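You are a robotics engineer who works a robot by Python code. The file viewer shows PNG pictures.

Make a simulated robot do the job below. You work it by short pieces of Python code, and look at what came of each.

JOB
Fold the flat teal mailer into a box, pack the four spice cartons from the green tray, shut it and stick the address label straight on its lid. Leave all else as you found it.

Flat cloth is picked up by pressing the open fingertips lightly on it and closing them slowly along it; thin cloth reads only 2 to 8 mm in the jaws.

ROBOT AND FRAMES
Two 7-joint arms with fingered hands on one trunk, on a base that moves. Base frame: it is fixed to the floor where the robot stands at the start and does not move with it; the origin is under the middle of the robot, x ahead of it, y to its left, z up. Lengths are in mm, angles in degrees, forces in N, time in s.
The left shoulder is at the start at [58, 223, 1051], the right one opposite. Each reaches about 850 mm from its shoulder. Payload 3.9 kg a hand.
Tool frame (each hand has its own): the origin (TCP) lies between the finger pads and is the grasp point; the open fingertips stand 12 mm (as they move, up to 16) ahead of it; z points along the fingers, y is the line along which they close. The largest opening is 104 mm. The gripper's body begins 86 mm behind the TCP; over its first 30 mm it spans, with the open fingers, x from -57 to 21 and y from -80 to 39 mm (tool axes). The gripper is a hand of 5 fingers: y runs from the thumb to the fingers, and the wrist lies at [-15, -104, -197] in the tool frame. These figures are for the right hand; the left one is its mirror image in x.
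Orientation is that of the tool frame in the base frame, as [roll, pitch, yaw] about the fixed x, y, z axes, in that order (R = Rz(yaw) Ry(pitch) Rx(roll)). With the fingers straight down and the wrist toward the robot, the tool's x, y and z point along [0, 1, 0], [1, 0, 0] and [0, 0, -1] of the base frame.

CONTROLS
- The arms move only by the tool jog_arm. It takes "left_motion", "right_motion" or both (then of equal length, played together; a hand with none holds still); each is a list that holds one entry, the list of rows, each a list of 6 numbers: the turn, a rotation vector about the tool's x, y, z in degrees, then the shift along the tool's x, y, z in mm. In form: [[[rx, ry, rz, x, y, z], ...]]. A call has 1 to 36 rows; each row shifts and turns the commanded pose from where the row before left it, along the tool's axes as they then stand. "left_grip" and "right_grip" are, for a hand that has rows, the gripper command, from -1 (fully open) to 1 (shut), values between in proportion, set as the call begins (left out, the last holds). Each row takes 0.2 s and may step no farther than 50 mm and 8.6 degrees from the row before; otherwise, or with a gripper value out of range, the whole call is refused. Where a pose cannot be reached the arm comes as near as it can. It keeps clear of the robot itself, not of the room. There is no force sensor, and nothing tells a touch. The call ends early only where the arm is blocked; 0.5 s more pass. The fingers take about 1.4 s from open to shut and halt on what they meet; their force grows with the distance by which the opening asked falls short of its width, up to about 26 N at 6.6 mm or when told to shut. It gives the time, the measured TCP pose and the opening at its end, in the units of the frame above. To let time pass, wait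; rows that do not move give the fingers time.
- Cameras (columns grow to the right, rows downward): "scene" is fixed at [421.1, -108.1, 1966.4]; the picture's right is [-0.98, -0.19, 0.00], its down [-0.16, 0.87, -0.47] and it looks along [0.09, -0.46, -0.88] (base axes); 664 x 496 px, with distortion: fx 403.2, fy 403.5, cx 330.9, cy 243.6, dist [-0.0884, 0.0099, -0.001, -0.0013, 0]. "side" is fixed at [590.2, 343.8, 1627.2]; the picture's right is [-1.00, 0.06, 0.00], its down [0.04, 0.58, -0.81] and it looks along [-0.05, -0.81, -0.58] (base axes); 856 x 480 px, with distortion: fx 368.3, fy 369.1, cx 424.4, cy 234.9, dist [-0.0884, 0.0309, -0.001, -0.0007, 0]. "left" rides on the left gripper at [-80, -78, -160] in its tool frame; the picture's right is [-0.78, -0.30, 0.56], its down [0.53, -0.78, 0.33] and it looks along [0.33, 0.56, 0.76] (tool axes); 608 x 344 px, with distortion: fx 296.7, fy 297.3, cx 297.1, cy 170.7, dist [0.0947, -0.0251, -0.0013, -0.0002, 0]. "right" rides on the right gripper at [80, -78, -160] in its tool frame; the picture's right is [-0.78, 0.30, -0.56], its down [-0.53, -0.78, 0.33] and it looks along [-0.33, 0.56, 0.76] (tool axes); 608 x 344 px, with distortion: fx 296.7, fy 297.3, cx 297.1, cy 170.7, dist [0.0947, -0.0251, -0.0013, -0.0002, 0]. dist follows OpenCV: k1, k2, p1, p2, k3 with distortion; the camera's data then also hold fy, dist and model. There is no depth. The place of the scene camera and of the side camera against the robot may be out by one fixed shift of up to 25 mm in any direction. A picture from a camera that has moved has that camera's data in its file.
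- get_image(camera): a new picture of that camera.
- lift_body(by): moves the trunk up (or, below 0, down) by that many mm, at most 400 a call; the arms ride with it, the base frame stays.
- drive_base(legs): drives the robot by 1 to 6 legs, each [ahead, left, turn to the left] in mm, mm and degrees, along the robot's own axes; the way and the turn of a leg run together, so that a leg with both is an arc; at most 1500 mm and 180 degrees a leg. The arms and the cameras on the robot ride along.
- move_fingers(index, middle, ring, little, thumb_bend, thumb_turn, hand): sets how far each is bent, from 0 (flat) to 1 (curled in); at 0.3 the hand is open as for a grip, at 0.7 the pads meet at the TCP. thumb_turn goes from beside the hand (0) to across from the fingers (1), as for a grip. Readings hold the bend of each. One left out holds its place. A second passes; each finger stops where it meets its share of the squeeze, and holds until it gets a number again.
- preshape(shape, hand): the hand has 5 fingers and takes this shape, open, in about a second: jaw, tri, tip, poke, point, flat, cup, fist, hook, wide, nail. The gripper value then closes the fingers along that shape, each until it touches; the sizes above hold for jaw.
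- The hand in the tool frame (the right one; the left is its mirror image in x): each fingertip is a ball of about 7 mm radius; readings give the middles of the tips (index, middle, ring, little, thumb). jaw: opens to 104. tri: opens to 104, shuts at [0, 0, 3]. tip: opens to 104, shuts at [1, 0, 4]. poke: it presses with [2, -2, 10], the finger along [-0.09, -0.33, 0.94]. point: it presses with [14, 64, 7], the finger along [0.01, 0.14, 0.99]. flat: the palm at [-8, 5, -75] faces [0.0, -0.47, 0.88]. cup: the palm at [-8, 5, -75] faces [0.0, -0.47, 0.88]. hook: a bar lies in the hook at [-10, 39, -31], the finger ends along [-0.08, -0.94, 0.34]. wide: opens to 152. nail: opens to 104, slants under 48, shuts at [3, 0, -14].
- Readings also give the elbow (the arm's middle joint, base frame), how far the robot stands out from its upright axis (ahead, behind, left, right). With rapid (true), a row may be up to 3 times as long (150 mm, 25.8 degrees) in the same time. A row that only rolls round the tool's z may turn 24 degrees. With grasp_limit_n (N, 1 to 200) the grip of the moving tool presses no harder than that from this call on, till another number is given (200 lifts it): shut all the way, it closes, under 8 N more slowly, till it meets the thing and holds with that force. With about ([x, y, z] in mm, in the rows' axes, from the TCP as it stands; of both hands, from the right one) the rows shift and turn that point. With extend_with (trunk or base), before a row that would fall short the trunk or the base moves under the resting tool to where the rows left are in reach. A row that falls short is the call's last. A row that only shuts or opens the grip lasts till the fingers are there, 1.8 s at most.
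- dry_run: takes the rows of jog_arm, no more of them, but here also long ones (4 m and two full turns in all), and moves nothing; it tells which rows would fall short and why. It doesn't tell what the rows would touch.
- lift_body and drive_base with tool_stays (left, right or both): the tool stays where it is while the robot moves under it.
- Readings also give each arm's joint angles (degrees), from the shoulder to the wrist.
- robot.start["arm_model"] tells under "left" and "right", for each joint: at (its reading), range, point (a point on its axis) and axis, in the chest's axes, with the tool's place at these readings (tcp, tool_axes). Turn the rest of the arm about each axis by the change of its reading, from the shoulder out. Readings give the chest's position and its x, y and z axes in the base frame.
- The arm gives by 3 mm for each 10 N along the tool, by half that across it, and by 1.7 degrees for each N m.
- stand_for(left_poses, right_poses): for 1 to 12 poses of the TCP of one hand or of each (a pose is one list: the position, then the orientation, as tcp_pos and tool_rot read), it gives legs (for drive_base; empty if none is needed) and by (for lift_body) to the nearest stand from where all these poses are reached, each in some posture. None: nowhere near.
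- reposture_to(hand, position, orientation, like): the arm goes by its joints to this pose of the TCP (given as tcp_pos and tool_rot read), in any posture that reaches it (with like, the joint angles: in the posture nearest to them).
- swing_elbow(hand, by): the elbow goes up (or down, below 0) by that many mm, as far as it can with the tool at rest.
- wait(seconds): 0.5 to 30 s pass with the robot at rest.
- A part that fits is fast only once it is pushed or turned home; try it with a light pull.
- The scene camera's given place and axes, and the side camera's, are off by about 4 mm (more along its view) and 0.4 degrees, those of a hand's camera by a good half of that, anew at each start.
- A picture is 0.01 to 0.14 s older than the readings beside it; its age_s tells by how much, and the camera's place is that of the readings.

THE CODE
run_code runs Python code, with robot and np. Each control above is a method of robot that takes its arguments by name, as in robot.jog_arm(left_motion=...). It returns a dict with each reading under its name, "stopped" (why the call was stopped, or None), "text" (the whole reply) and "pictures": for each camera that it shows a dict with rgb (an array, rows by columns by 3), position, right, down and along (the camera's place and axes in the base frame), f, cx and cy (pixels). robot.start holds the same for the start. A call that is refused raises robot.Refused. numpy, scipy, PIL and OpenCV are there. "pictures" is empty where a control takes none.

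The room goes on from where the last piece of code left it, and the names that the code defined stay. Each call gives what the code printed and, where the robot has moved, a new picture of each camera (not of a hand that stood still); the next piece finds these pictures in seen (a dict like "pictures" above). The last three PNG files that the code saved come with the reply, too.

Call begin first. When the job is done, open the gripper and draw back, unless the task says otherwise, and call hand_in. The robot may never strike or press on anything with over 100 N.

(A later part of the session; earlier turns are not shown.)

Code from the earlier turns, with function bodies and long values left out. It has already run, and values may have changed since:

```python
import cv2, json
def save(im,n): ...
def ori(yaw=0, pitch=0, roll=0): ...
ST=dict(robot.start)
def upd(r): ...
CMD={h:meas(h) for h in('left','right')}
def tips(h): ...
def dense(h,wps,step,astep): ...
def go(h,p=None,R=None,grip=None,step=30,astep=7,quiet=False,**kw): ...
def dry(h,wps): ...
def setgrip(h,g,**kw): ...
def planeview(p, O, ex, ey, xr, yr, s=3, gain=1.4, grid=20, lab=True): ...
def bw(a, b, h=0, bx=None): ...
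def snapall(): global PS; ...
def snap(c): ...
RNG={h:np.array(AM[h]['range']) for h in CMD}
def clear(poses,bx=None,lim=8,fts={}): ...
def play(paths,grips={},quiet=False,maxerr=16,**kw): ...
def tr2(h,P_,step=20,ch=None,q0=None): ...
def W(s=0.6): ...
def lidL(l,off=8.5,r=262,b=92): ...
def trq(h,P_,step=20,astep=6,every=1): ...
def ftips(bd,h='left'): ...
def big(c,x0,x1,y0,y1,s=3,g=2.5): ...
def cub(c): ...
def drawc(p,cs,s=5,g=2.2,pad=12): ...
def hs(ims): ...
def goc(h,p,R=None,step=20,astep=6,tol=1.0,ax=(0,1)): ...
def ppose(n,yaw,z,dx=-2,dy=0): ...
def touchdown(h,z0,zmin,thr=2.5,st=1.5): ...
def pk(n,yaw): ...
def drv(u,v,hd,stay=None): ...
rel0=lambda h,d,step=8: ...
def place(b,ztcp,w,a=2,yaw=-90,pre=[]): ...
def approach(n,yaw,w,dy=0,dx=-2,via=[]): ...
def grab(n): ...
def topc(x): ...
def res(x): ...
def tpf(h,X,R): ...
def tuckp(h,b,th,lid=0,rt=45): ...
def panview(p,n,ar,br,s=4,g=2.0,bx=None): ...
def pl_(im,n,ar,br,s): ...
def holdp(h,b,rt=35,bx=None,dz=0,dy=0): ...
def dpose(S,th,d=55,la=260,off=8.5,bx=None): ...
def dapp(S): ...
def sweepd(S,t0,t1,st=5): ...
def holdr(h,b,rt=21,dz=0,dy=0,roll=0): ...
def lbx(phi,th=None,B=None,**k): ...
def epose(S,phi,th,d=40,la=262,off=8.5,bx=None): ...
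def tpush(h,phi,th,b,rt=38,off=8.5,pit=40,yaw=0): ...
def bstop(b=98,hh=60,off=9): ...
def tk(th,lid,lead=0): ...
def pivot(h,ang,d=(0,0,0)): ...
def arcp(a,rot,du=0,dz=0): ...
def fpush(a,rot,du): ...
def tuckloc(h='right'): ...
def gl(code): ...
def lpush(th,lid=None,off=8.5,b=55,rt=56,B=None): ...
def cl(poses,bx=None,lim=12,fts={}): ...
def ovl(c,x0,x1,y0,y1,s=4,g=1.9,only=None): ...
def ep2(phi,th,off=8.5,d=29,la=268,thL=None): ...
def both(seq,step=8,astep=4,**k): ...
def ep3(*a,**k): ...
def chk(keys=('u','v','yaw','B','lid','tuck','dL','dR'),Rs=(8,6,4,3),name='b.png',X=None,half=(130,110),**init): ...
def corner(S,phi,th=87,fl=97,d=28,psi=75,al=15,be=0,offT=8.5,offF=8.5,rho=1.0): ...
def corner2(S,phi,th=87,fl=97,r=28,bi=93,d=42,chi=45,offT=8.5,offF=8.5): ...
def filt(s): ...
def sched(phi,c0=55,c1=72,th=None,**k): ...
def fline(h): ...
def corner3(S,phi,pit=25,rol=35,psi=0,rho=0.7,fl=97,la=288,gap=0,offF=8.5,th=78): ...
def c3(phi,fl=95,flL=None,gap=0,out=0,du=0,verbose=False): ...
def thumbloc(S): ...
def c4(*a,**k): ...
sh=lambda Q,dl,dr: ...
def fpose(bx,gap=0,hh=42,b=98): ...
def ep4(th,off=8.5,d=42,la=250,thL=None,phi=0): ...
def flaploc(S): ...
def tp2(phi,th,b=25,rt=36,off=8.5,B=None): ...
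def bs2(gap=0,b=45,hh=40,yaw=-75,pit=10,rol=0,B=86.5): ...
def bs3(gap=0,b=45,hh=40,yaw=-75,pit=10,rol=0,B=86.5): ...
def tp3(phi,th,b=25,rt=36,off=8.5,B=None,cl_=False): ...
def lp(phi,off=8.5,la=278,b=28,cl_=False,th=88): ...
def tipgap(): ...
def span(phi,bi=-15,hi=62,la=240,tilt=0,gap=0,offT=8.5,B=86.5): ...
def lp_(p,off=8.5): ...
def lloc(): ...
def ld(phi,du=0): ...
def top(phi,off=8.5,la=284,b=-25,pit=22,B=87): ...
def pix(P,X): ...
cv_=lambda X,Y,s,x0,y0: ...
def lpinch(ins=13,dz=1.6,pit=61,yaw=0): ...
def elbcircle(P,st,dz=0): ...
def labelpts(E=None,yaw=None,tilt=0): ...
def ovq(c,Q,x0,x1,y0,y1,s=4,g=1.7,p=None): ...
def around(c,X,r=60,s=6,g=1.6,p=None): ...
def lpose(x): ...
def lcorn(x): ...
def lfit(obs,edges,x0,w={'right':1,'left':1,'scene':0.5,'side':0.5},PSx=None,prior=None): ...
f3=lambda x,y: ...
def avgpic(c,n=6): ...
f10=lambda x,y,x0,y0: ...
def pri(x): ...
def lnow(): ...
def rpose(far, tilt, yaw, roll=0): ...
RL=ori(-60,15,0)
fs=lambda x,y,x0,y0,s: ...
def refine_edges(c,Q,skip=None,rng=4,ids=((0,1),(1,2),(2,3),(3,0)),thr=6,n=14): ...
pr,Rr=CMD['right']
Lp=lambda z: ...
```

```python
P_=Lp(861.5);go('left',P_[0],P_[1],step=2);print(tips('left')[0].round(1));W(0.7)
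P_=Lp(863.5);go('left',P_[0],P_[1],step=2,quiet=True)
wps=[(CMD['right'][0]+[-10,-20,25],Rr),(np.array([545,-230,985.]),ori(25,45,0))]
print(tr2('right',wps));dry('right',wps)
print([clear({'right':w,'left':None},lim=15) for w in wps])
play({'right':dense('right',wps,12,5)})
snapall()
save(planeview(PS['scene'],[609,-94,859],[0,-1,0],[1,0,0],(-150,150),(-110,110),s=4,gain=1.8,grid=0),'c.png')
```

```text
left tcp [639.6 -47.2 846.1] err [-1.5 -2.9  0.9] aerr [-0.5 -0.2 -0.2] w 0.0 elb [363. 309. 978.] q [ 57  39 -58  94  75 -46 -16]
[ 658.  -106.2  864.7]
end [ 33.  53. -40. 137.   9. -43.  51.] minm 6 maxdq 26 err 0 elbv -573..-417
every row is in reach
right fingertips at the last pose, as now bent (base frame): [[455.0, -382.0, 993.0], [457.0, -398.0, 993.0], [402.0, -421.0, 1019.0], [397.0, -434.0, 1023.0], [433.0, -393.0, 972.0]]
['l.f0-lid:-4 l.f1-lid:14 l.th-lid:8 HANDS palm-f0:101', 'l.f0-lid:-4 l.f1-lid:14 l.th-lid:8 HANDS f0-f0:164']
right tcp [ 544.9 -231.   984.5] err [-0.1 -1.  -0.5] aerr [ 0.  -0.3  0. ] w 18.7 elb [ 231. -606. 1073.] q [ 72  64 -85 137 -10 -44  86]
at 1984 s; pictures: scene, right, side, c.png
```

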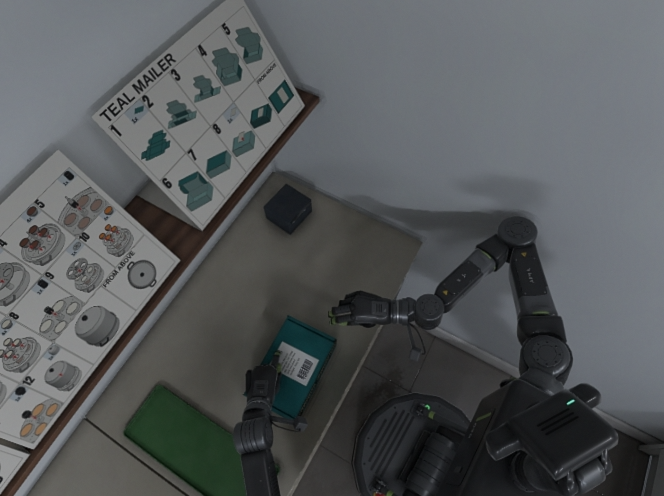

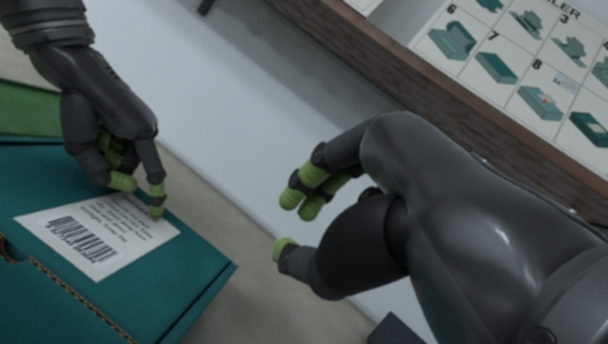

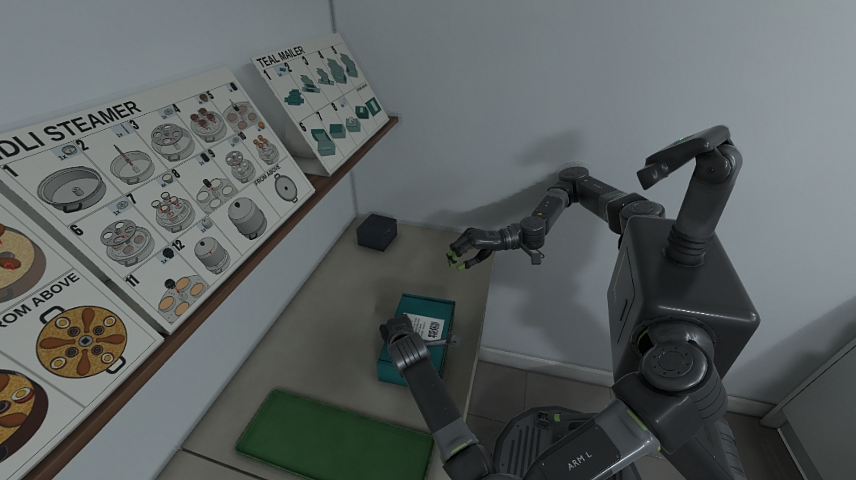

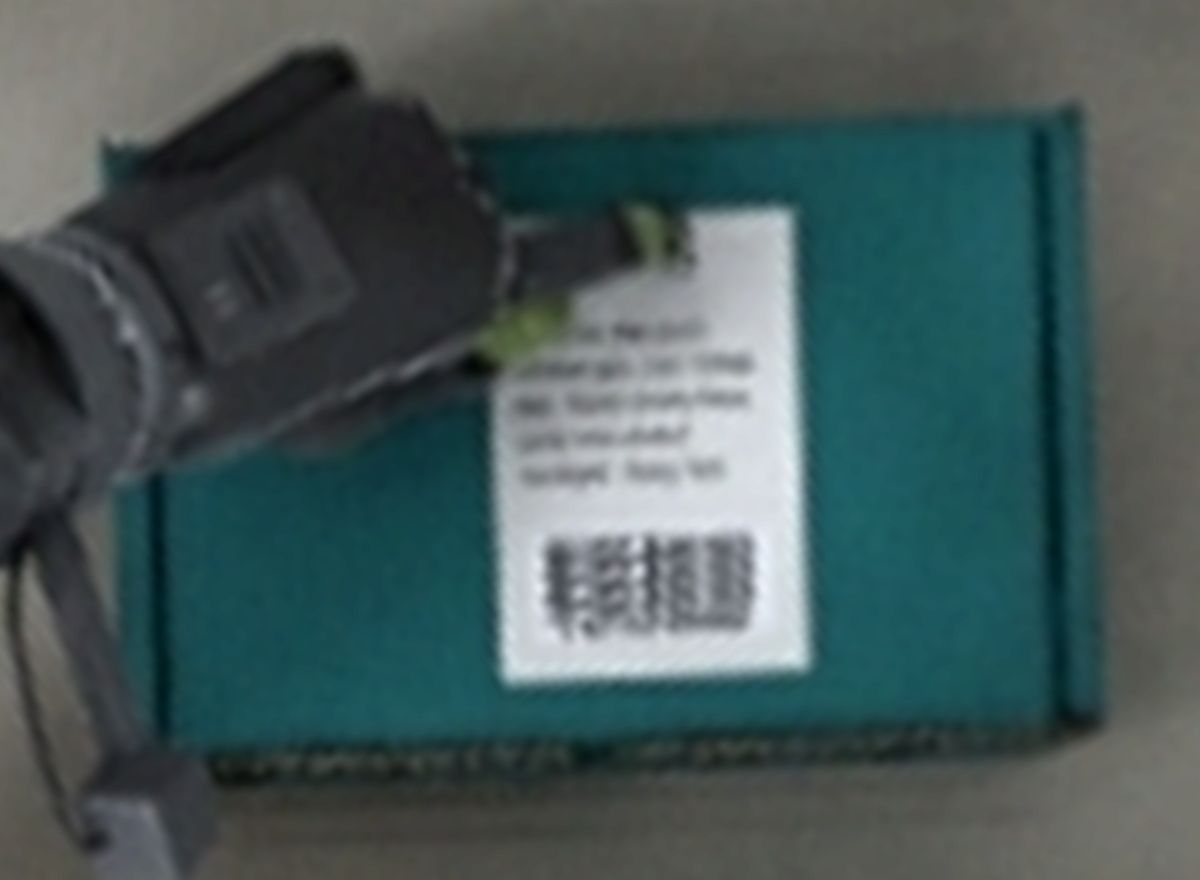

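```python
go('right',[540,-195,965],ori(16,55,0),step=10,astep=3)
def lp(a,b,z): 
    X=bw(a,b,0);X[2]=z;return tpf('left',X,RL)
def press(a,b,zs,thr=3.0,hold=0.8):
    P_=lp(a,b,874);go('left',P_[0],P_[1],step=12,quiet=True);e0=tips('left')[0][2]-874;L=[]
    for z in zs:
        P_=lp(a,b,z);go('left',P_[0],P_[1],step=3,quiet=True);t=tips('left')[0];L.append((z,round(t[2],1),ST['left_fingertips'][0][1]))
        if t[2]-z-max(min(e0,1),0)>thr: break
    W(hold);print(a,b,'e0',round(e0,1),L)
def up():
    go('left',CMD['left'][0]+[0,0,12],step=4,quiet=True)
up()
press(-1,-12,(865,863,861.5,860,858.5,857))
snapall()
save(big('right',0,304,130,344,4,1.8),'a.png')
save(planeview(PS['scene'],[609,-94,859],[0,-1,0],[1,0,0],(-150,150),(-110,110),s=4,gain=1.8,grid=0),'c.png')
```

```text
right tcp [ 538.6 -195.8  966.3] err [-1.4 -0.8  1.3] aerr [-0.2 -0.2 -0.1] w 18.7 elb [ 270. -571. 1010.] q [ 60  51 -87 137 -35 -66  91]
-1 -12 e0 -1.0 [(865, np.float64(864.6), 62.8), (863, np.float64(862.8), 62.8), (861.5, np.float64(865.3), 64.5)]
at 1991 s; pictures: scene, right, left, side, a.png, c.png
```

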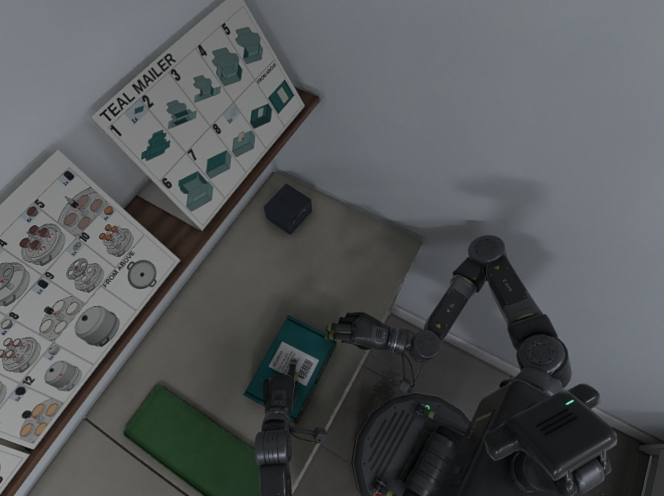

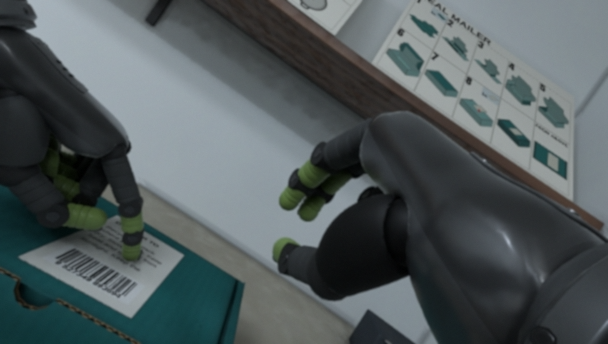

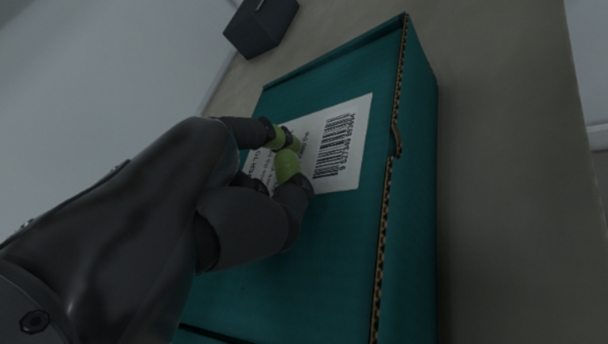

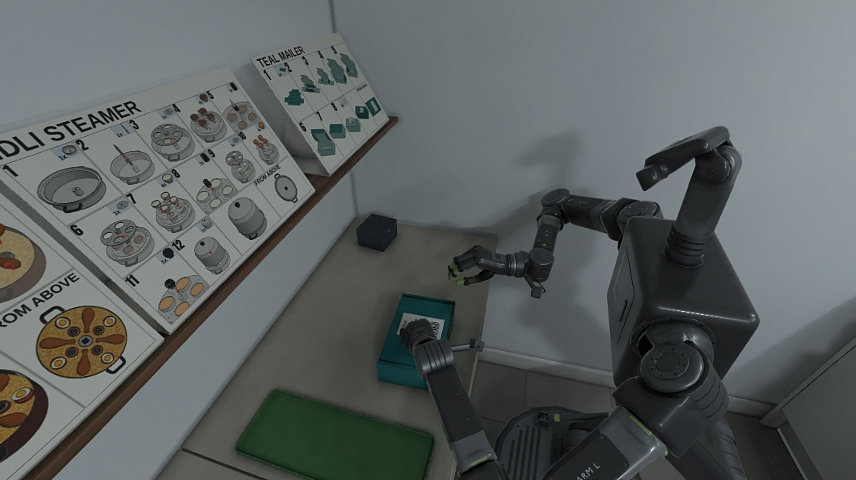

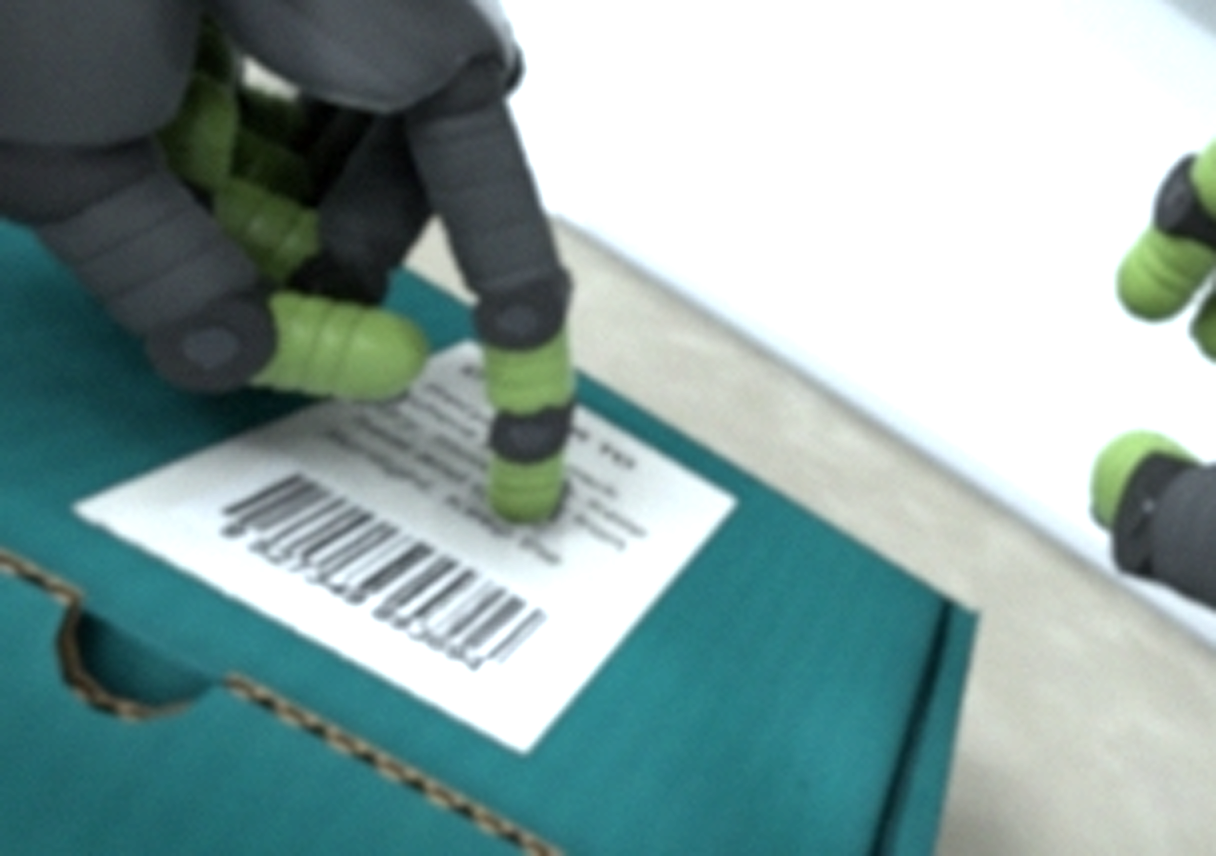

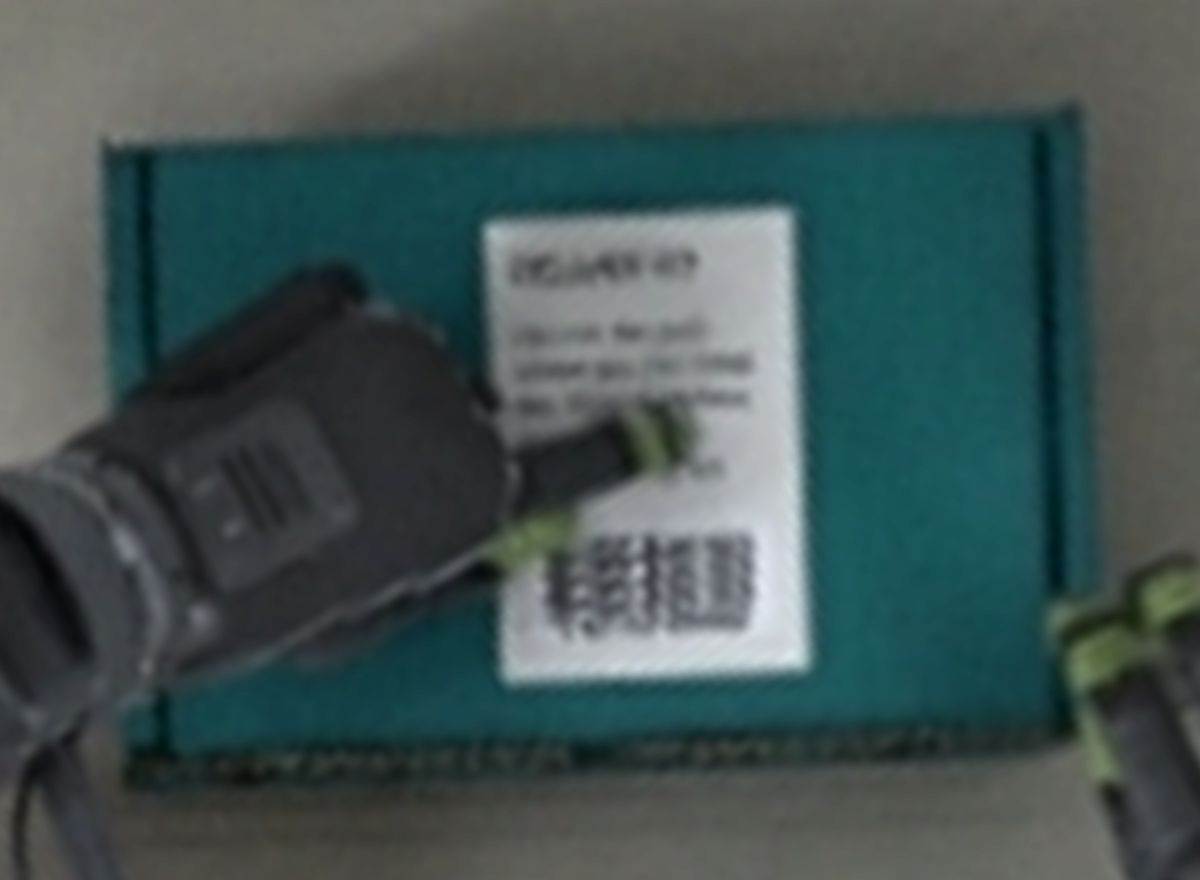

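```python
P_=lp(-1,-12,859.5);go('left',P_[0],P_[1],step=2,quiet=True);W(1.2);print('mid',tips('left')[0].round(1),ST['left_fingertips'][0])
def press2(a,b,d=3.3,hold=0.8):
    zc=863.3+a*0.027
    play({'left':dense('left',[lp(a,b,876)],14,5)+[lp(a,b,z) for z in (871,867,zc,zc-d/2,zc-d)]},quiet=True)
    W(hold);print(a,b,'cmd',round(zc-d,1),'tip',tips('left')[0].round(1),ST['left_fingertips'][0])
    play({'left':[lp(a,b,z) for z in (zc,870,876)]},quiet=True)
play({'left':[lp(-1,-12,z) for z in (864,870,876)]},quiet=True)
for a,b in((40,10),(40,-34),(-42,-34),(-42,10)):
    print(clear({'left':lp(a,b,860),'right':None},lim=6))
    press2(a,b)
snapall()
save(big('right',0,304,130,344,4,1.8),'a.png')
save(planeview(PS['scene'],[609,-94,859],[0,-1,0],[1,0,0],(-150,150),(-110,110),s=4,gain=1.8,grid=0),'c.png')
```

```text
mid [ 609.4 -106.5  862.4] [-13.1, 62.8, -0.1]
l.f0-lid:-9 l.th-lid:4 HANDS f0-f0:153
40 10 cmd 861.1 tip [648.3 -86.8 865.1] [-14.8, 64.2, -0.6]
l.f0-lid:-9 l.th-lid:4 HANDS palm-f0:124
40 -34 cmd 861.1 tip [ 651.8 -130.7  864.5] [-13.6, 63.3, 0.2]
l.th-F:1 l.f0-lid:-8 HANDS f0-th:84
-42 -34 cmd 858.9 tip [ 567.5 -131.8  861.1] [-13.8, 63.0, -1.5]
l.th-F:1 l.f0-lid:-8 HANDS f0-f0:121
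-42 10 cmd 858.9 tip [566.2 -87.9 860.1] [-13.2, 63.2, 0.1]
at 2011 s; pictures: scene, left, side, a.png, c.png
```

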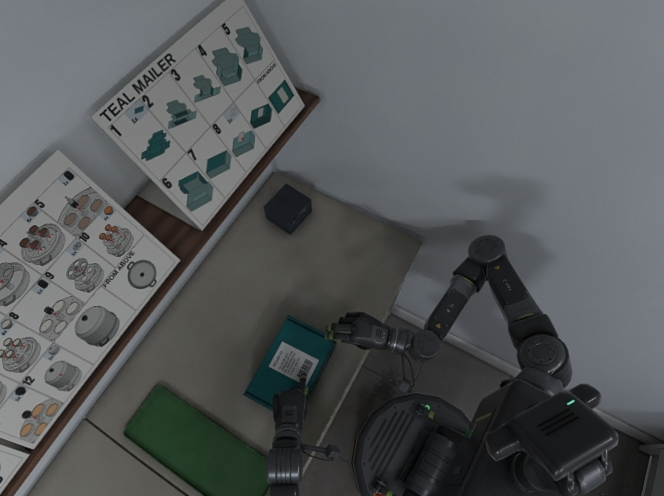

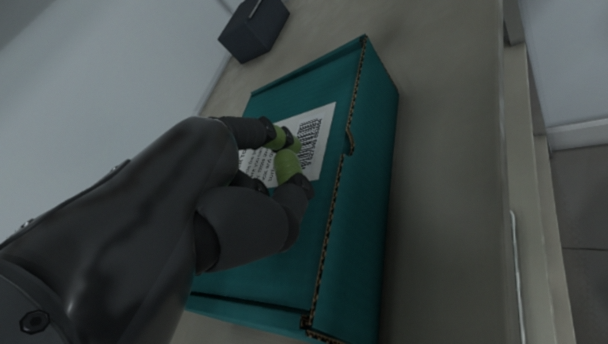

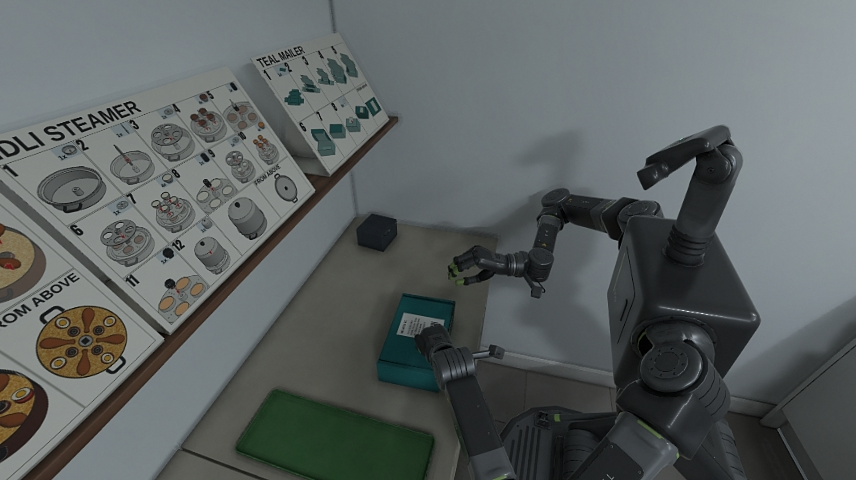

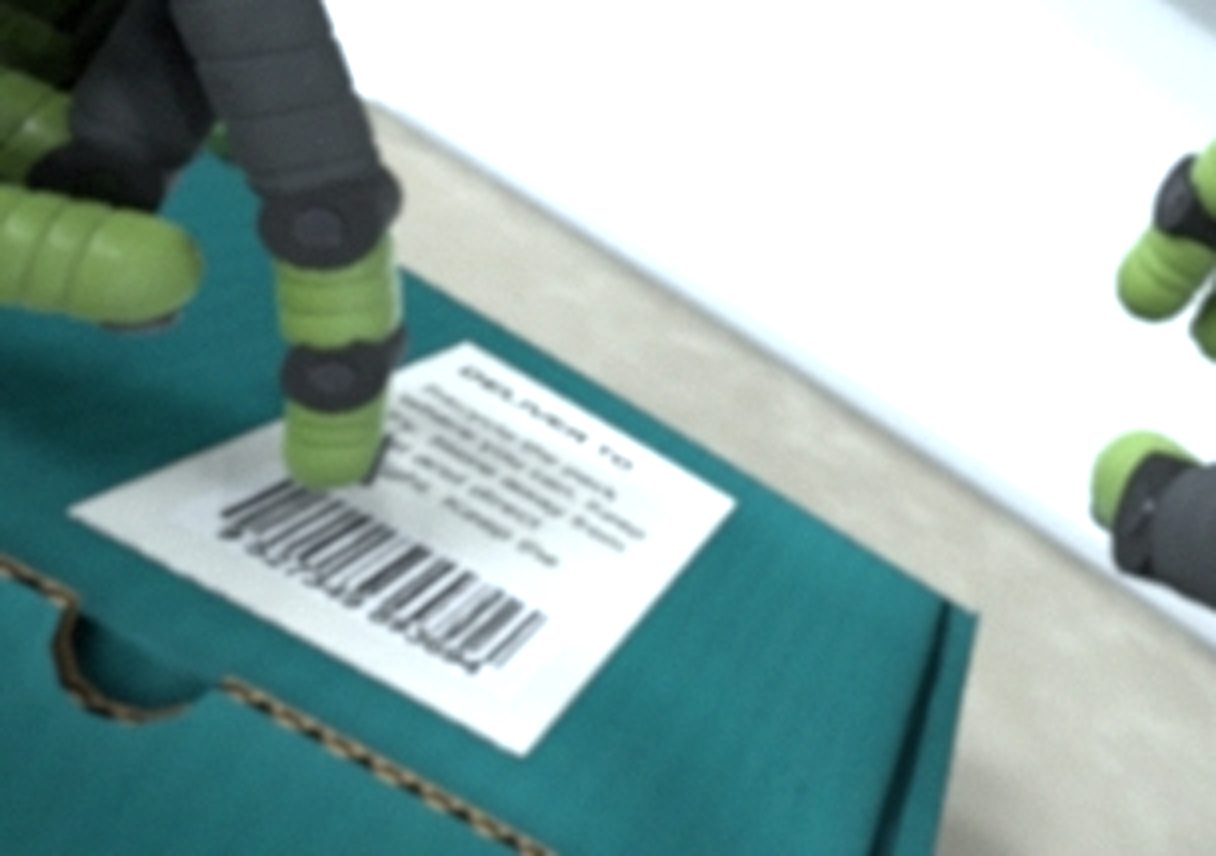

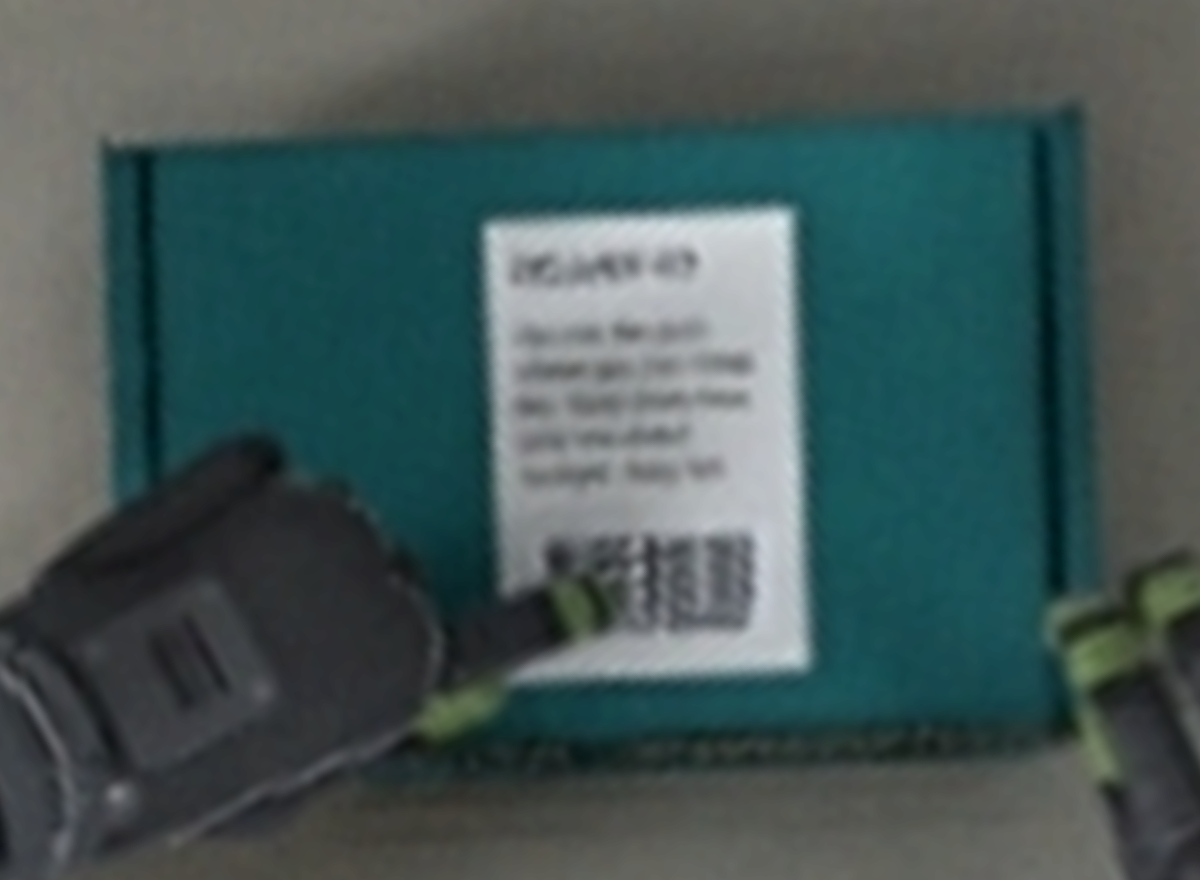

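```python
PA=PS
play({'left':dense('left',[lp(-8,-12,876)],14,5)+[lp(-8,-12,z) for z in (871,867,863,861.3)]},quiet=True)
print(tips('left')[0].round(1))
snapall();PB=PS
play({'left':[lp(a,-12,861.3+(a+8)*0.027) for a in (-7,-6,-5,-4,-3,-2,-1)]},quiet=True)
print(tips('left')[0].round(1))
snapall();PC=PS
play({'left':[lp(-1,-12,z) for z in (864,870,876)]},quiet=True)
snapall()
pv=lambda P_:planeview(P_['right'],[609,-94,857],[0,-1,0],[1,0,0],(-50,130),(-90,90),s=5,gain=1.5,grid=20)
save(np.hstack([pv(PB),pv(PS)]),'a.png')
d=np.clip(128+(PS['right']['rgb'].astype(float)-PA['right']['rgb'])*3,0,255).astype(np.uint8)
save(cv2.resize(d[130:344,0:304],None,fx=4,fy=4),'b.png')
```

```text
[ 601.3 -110.1  864. ]
[ 604.7 -107.3  862.5]
at 2016 s; pictures: scene, left, side, a.png, b.png
```

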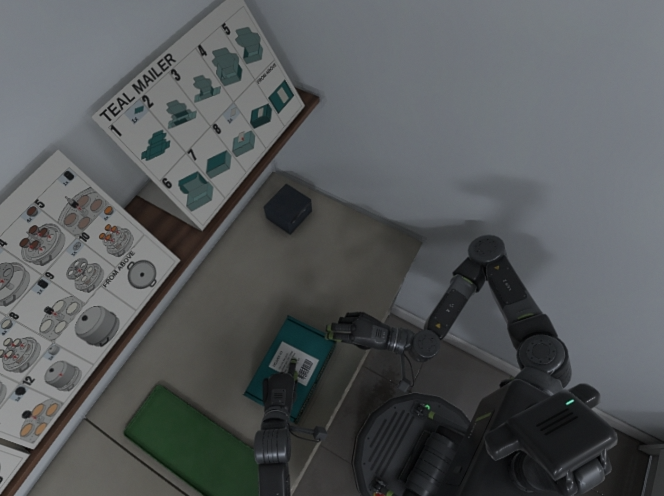

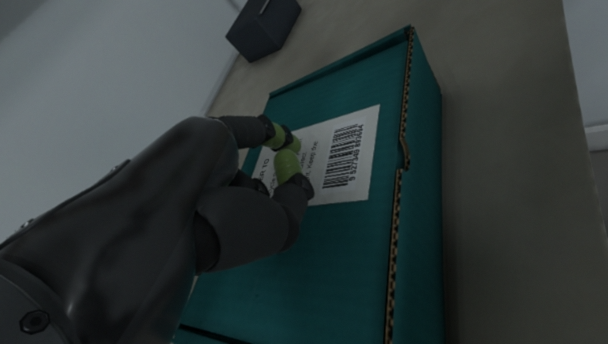

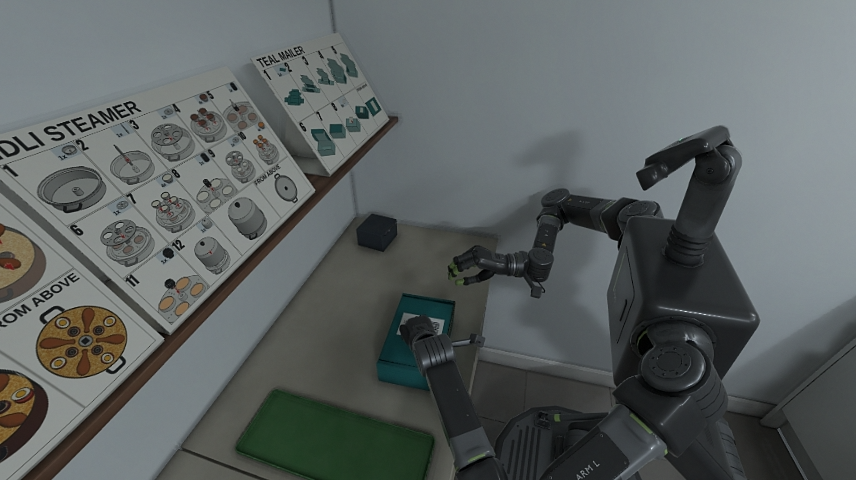

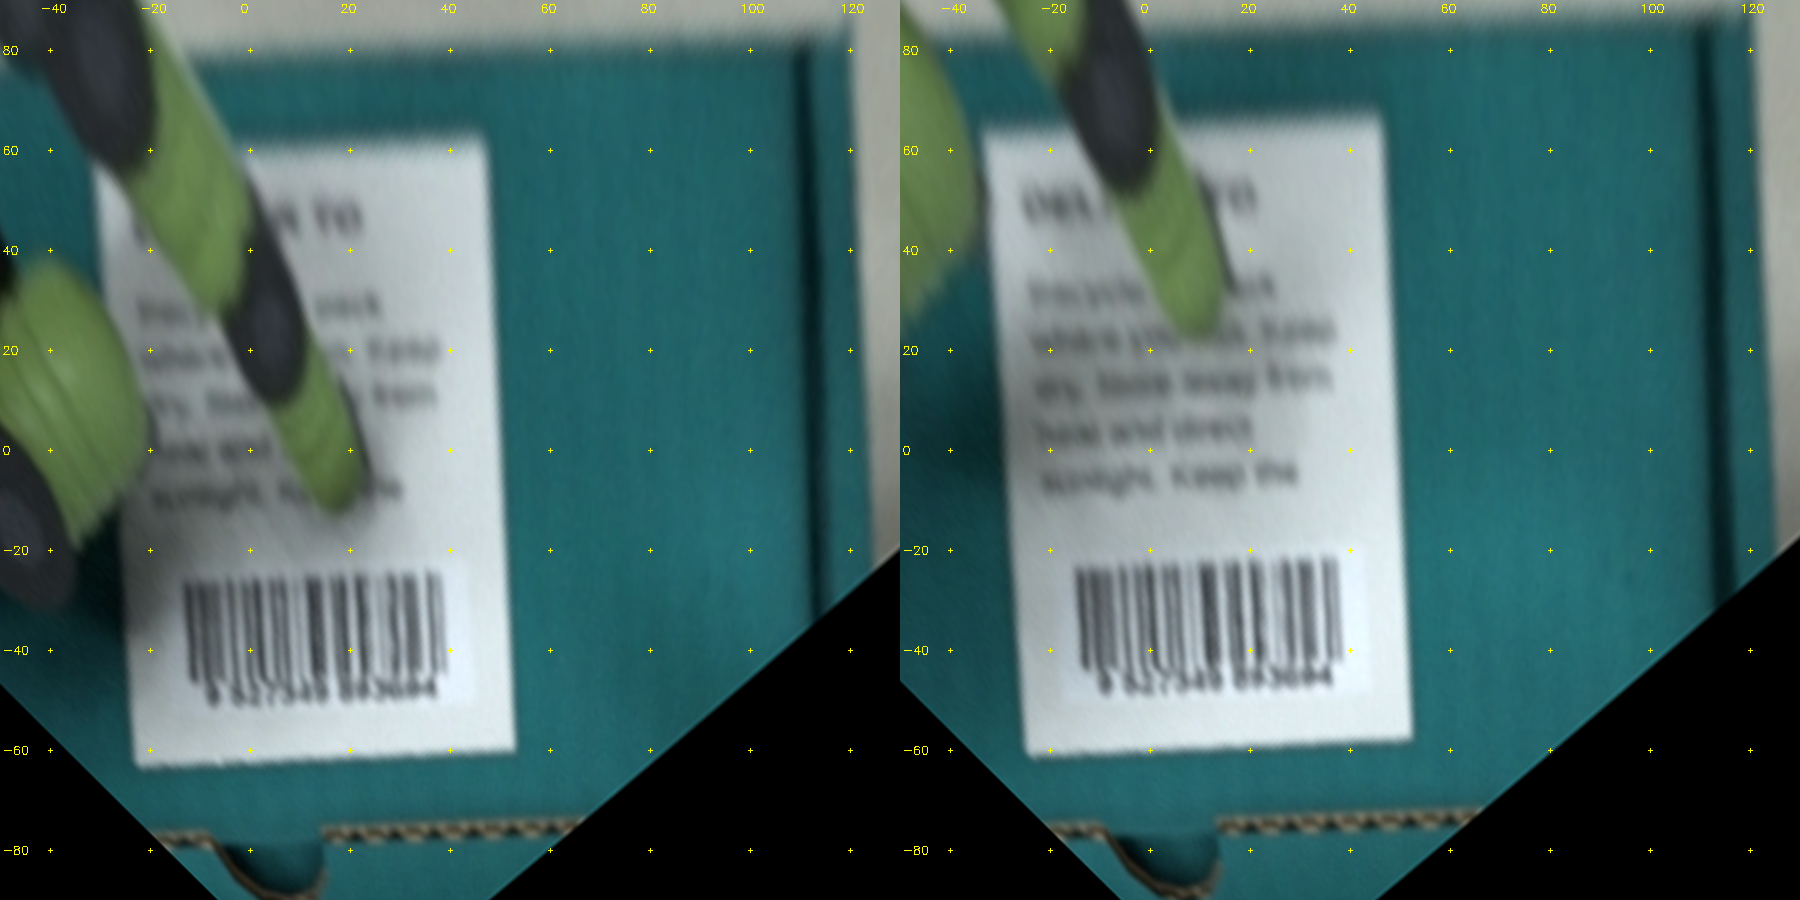

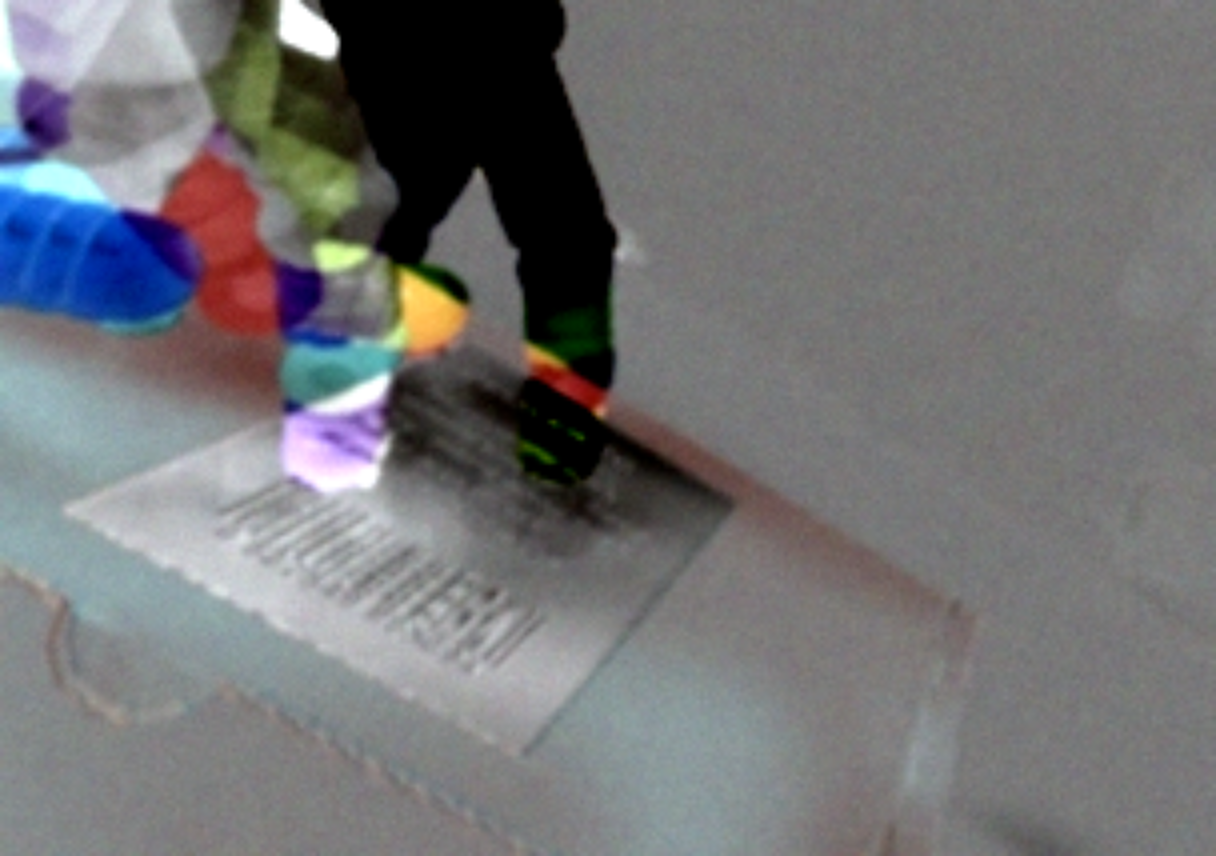

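```python
snapall();PA=PS
play({'left':dense('left',[lp(-12,-12,876)],14,5)+[lp(-12,-12,z) for z in (871,867,863,861)]},quiet=True)
print(tips('left')[0].round(1))
PB={'right':snap('right')}
play({'left':[lp(a,-12,861+(a+12)*0.027) for a in np.arange(-10.5,3.1,1.5)]},quiet=True)
print(tips('left')[0].round(1))
PC={'right':snap('right')}
play({'left':[lp(3,-12,z) for z in (864,870,876)]},quiet=True)
snapall()
cr=lambda P_:np.clip(cv2.resize(P_['right']['rgb'][190:344,0:260],None,fx=3.5,fy=3.5,interpolation=cv2.INTER_CUBIC)*1.5,0,255).astype(np.uint8)
save(np.hstack([cr(PB),cr(PC)]),'a.png')
d=np.clip(128+(PS['right']['rgb'].astype(float)-PA['right']['rgb'])*3,0,255).astype(np.uint8)
save(cv2.resize(d[130:344,0:304],None,fx=4,fy=4),'b.png')
```

```text
[ 597.9 -110.4  862. ]
[ 611.4 -109.8  862.5]
at 2021 s; pictures: scene, side, a.png, b.png
```

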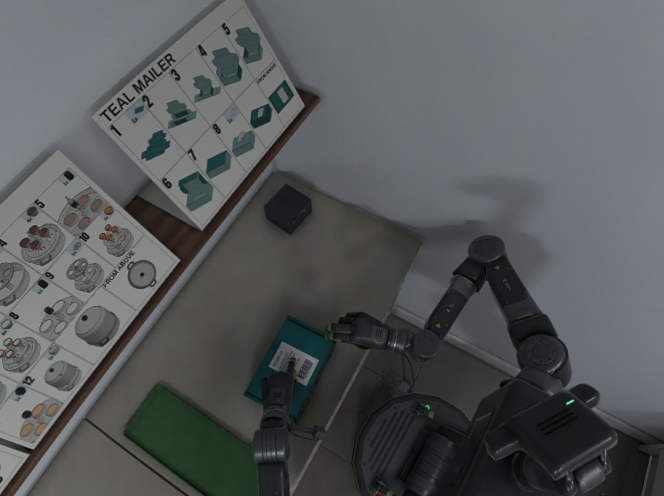

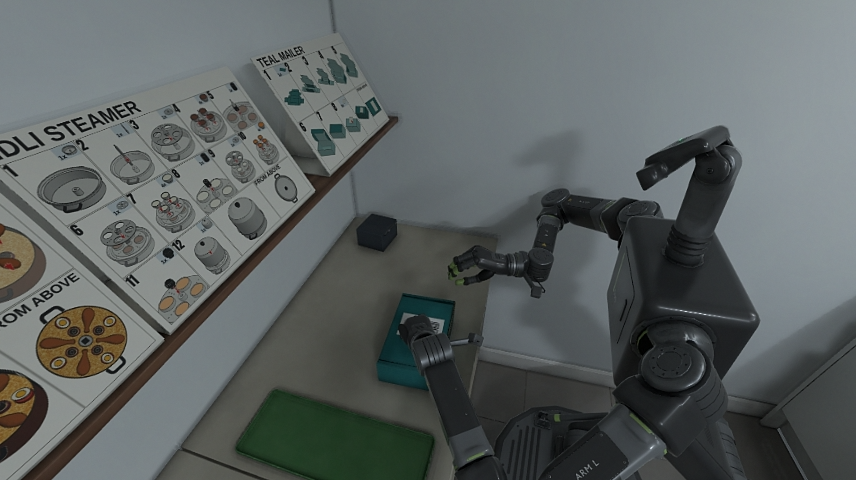

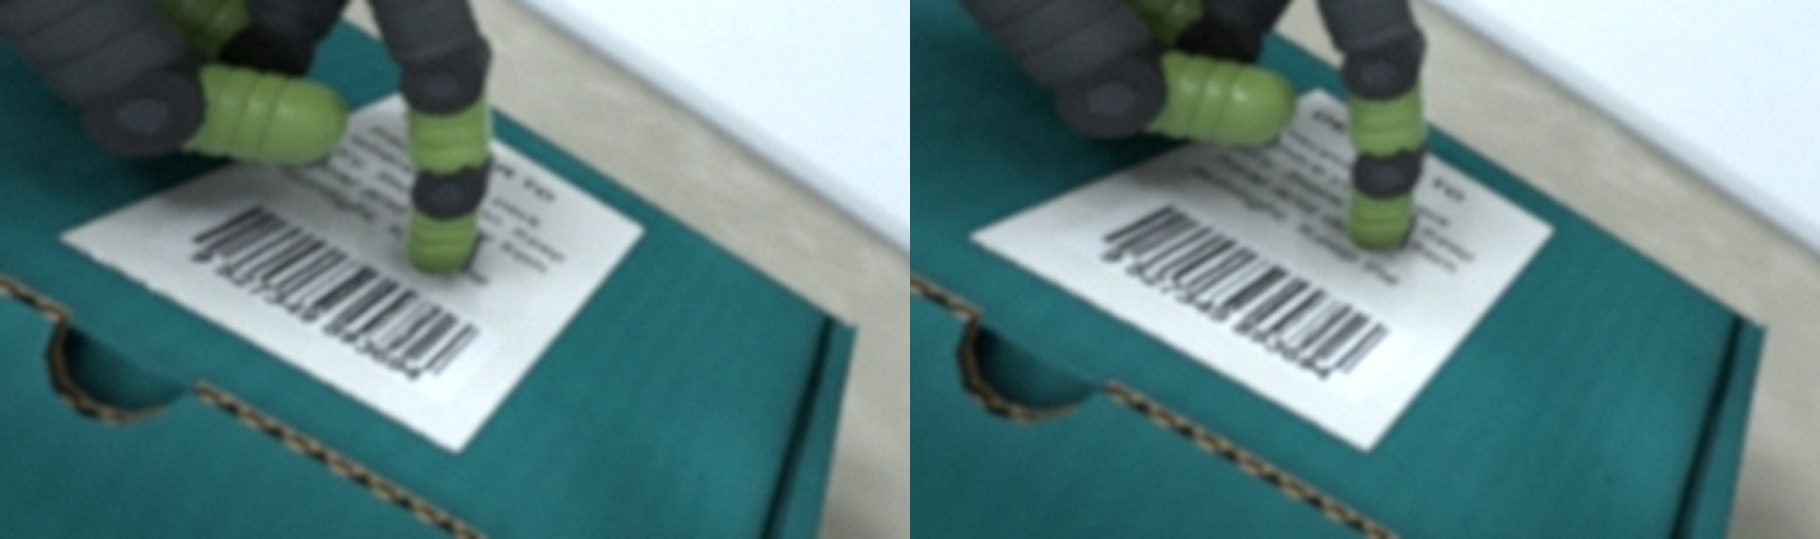

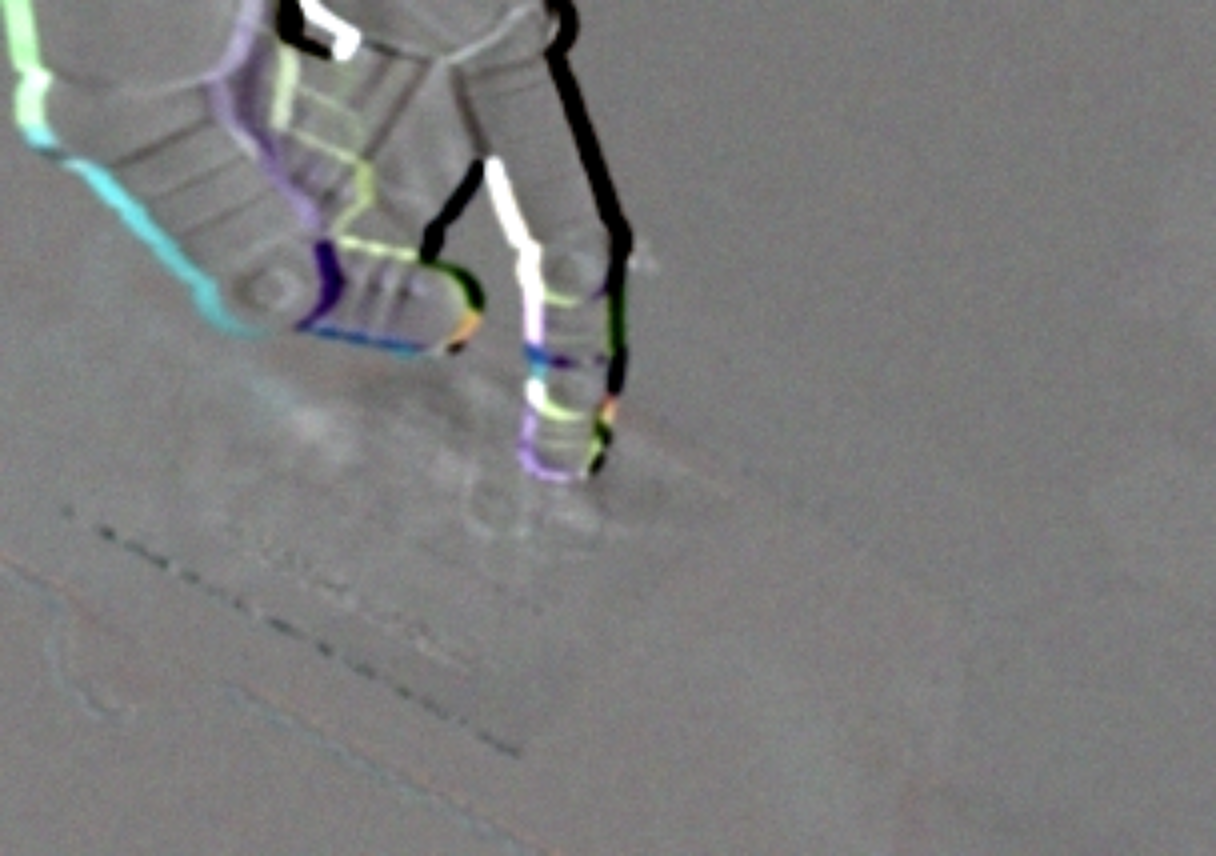

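```python
pl=CMD['left'][0]
wps=[(pl+[0,10,70],RL),(np.array([580,120,990.]),ori(-40,20,-5))]
print(tr2('left',wps))
play({'left':dense('left',wps,15,5)})
upd(robot.preshape(shape='jaw',hand='left'))
setgrip('left',-1,grasp_limit_n=200)
go('right',CMD['right'][0]+[10,10,45],ori(10,55,0),step=10,astep=3)
upd(robot.preshape(shape='jaw',hand='right'))
setgrip('right',-1,grasp_limit_n=200)
print(tips('right').round(0),tips('left').round(0))
snapall()
save(planeview(PS['scene'],[609,-94,859],[0,-1,0],[1,0,0],(-150,150),(-110,110),s=4,gain=1.8,grid=0),'c.png')
save(np.hstack([around('side',bw(0,0,40),r=65,s=6,g=1.8),around('scene',bw(0,0,40),r=65,s=6,g=1.8)]),'b.png')
```

```text
end [ 52.  74. -40. 119.  84. -46.   6.] minm 25 maxdq 3 err 0 elbv 332..437
left tcp [579.4 118.1 991.6] err [-0.6 -1.9  1.6] aerr [ 0.2 -0.1 -0. ] w 0.0 elb [ 243.  436. 1081.] q [ 55  75 -43 119  84 -45   7]
right tcp [ 547.8 -185.4 1007.6] err [-2.2 -0.4 -2.4] aerr [ 0.1 -0.1 -0. ] w 18.7 elb [ 306. -537. 1014.] q [ 65  43 -84 138 -25 -78  84]
[[ 582. -174. 1053.]
 [ 587. -190. 1054.]
 [ 586. -206. 1058.]
 [ 573. -225. 1066.]
 [ 516. -192.  959.]] [[ 620.   78. 1009.]
 [ 631.   90. 1007.]
 [ 641.  105. 1008.]
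 [ 644.  124. 1023.]
 [ 536.  153.  971.]]
at 2030 s; pictures: scene, right, left, side, c.png, b.png
```

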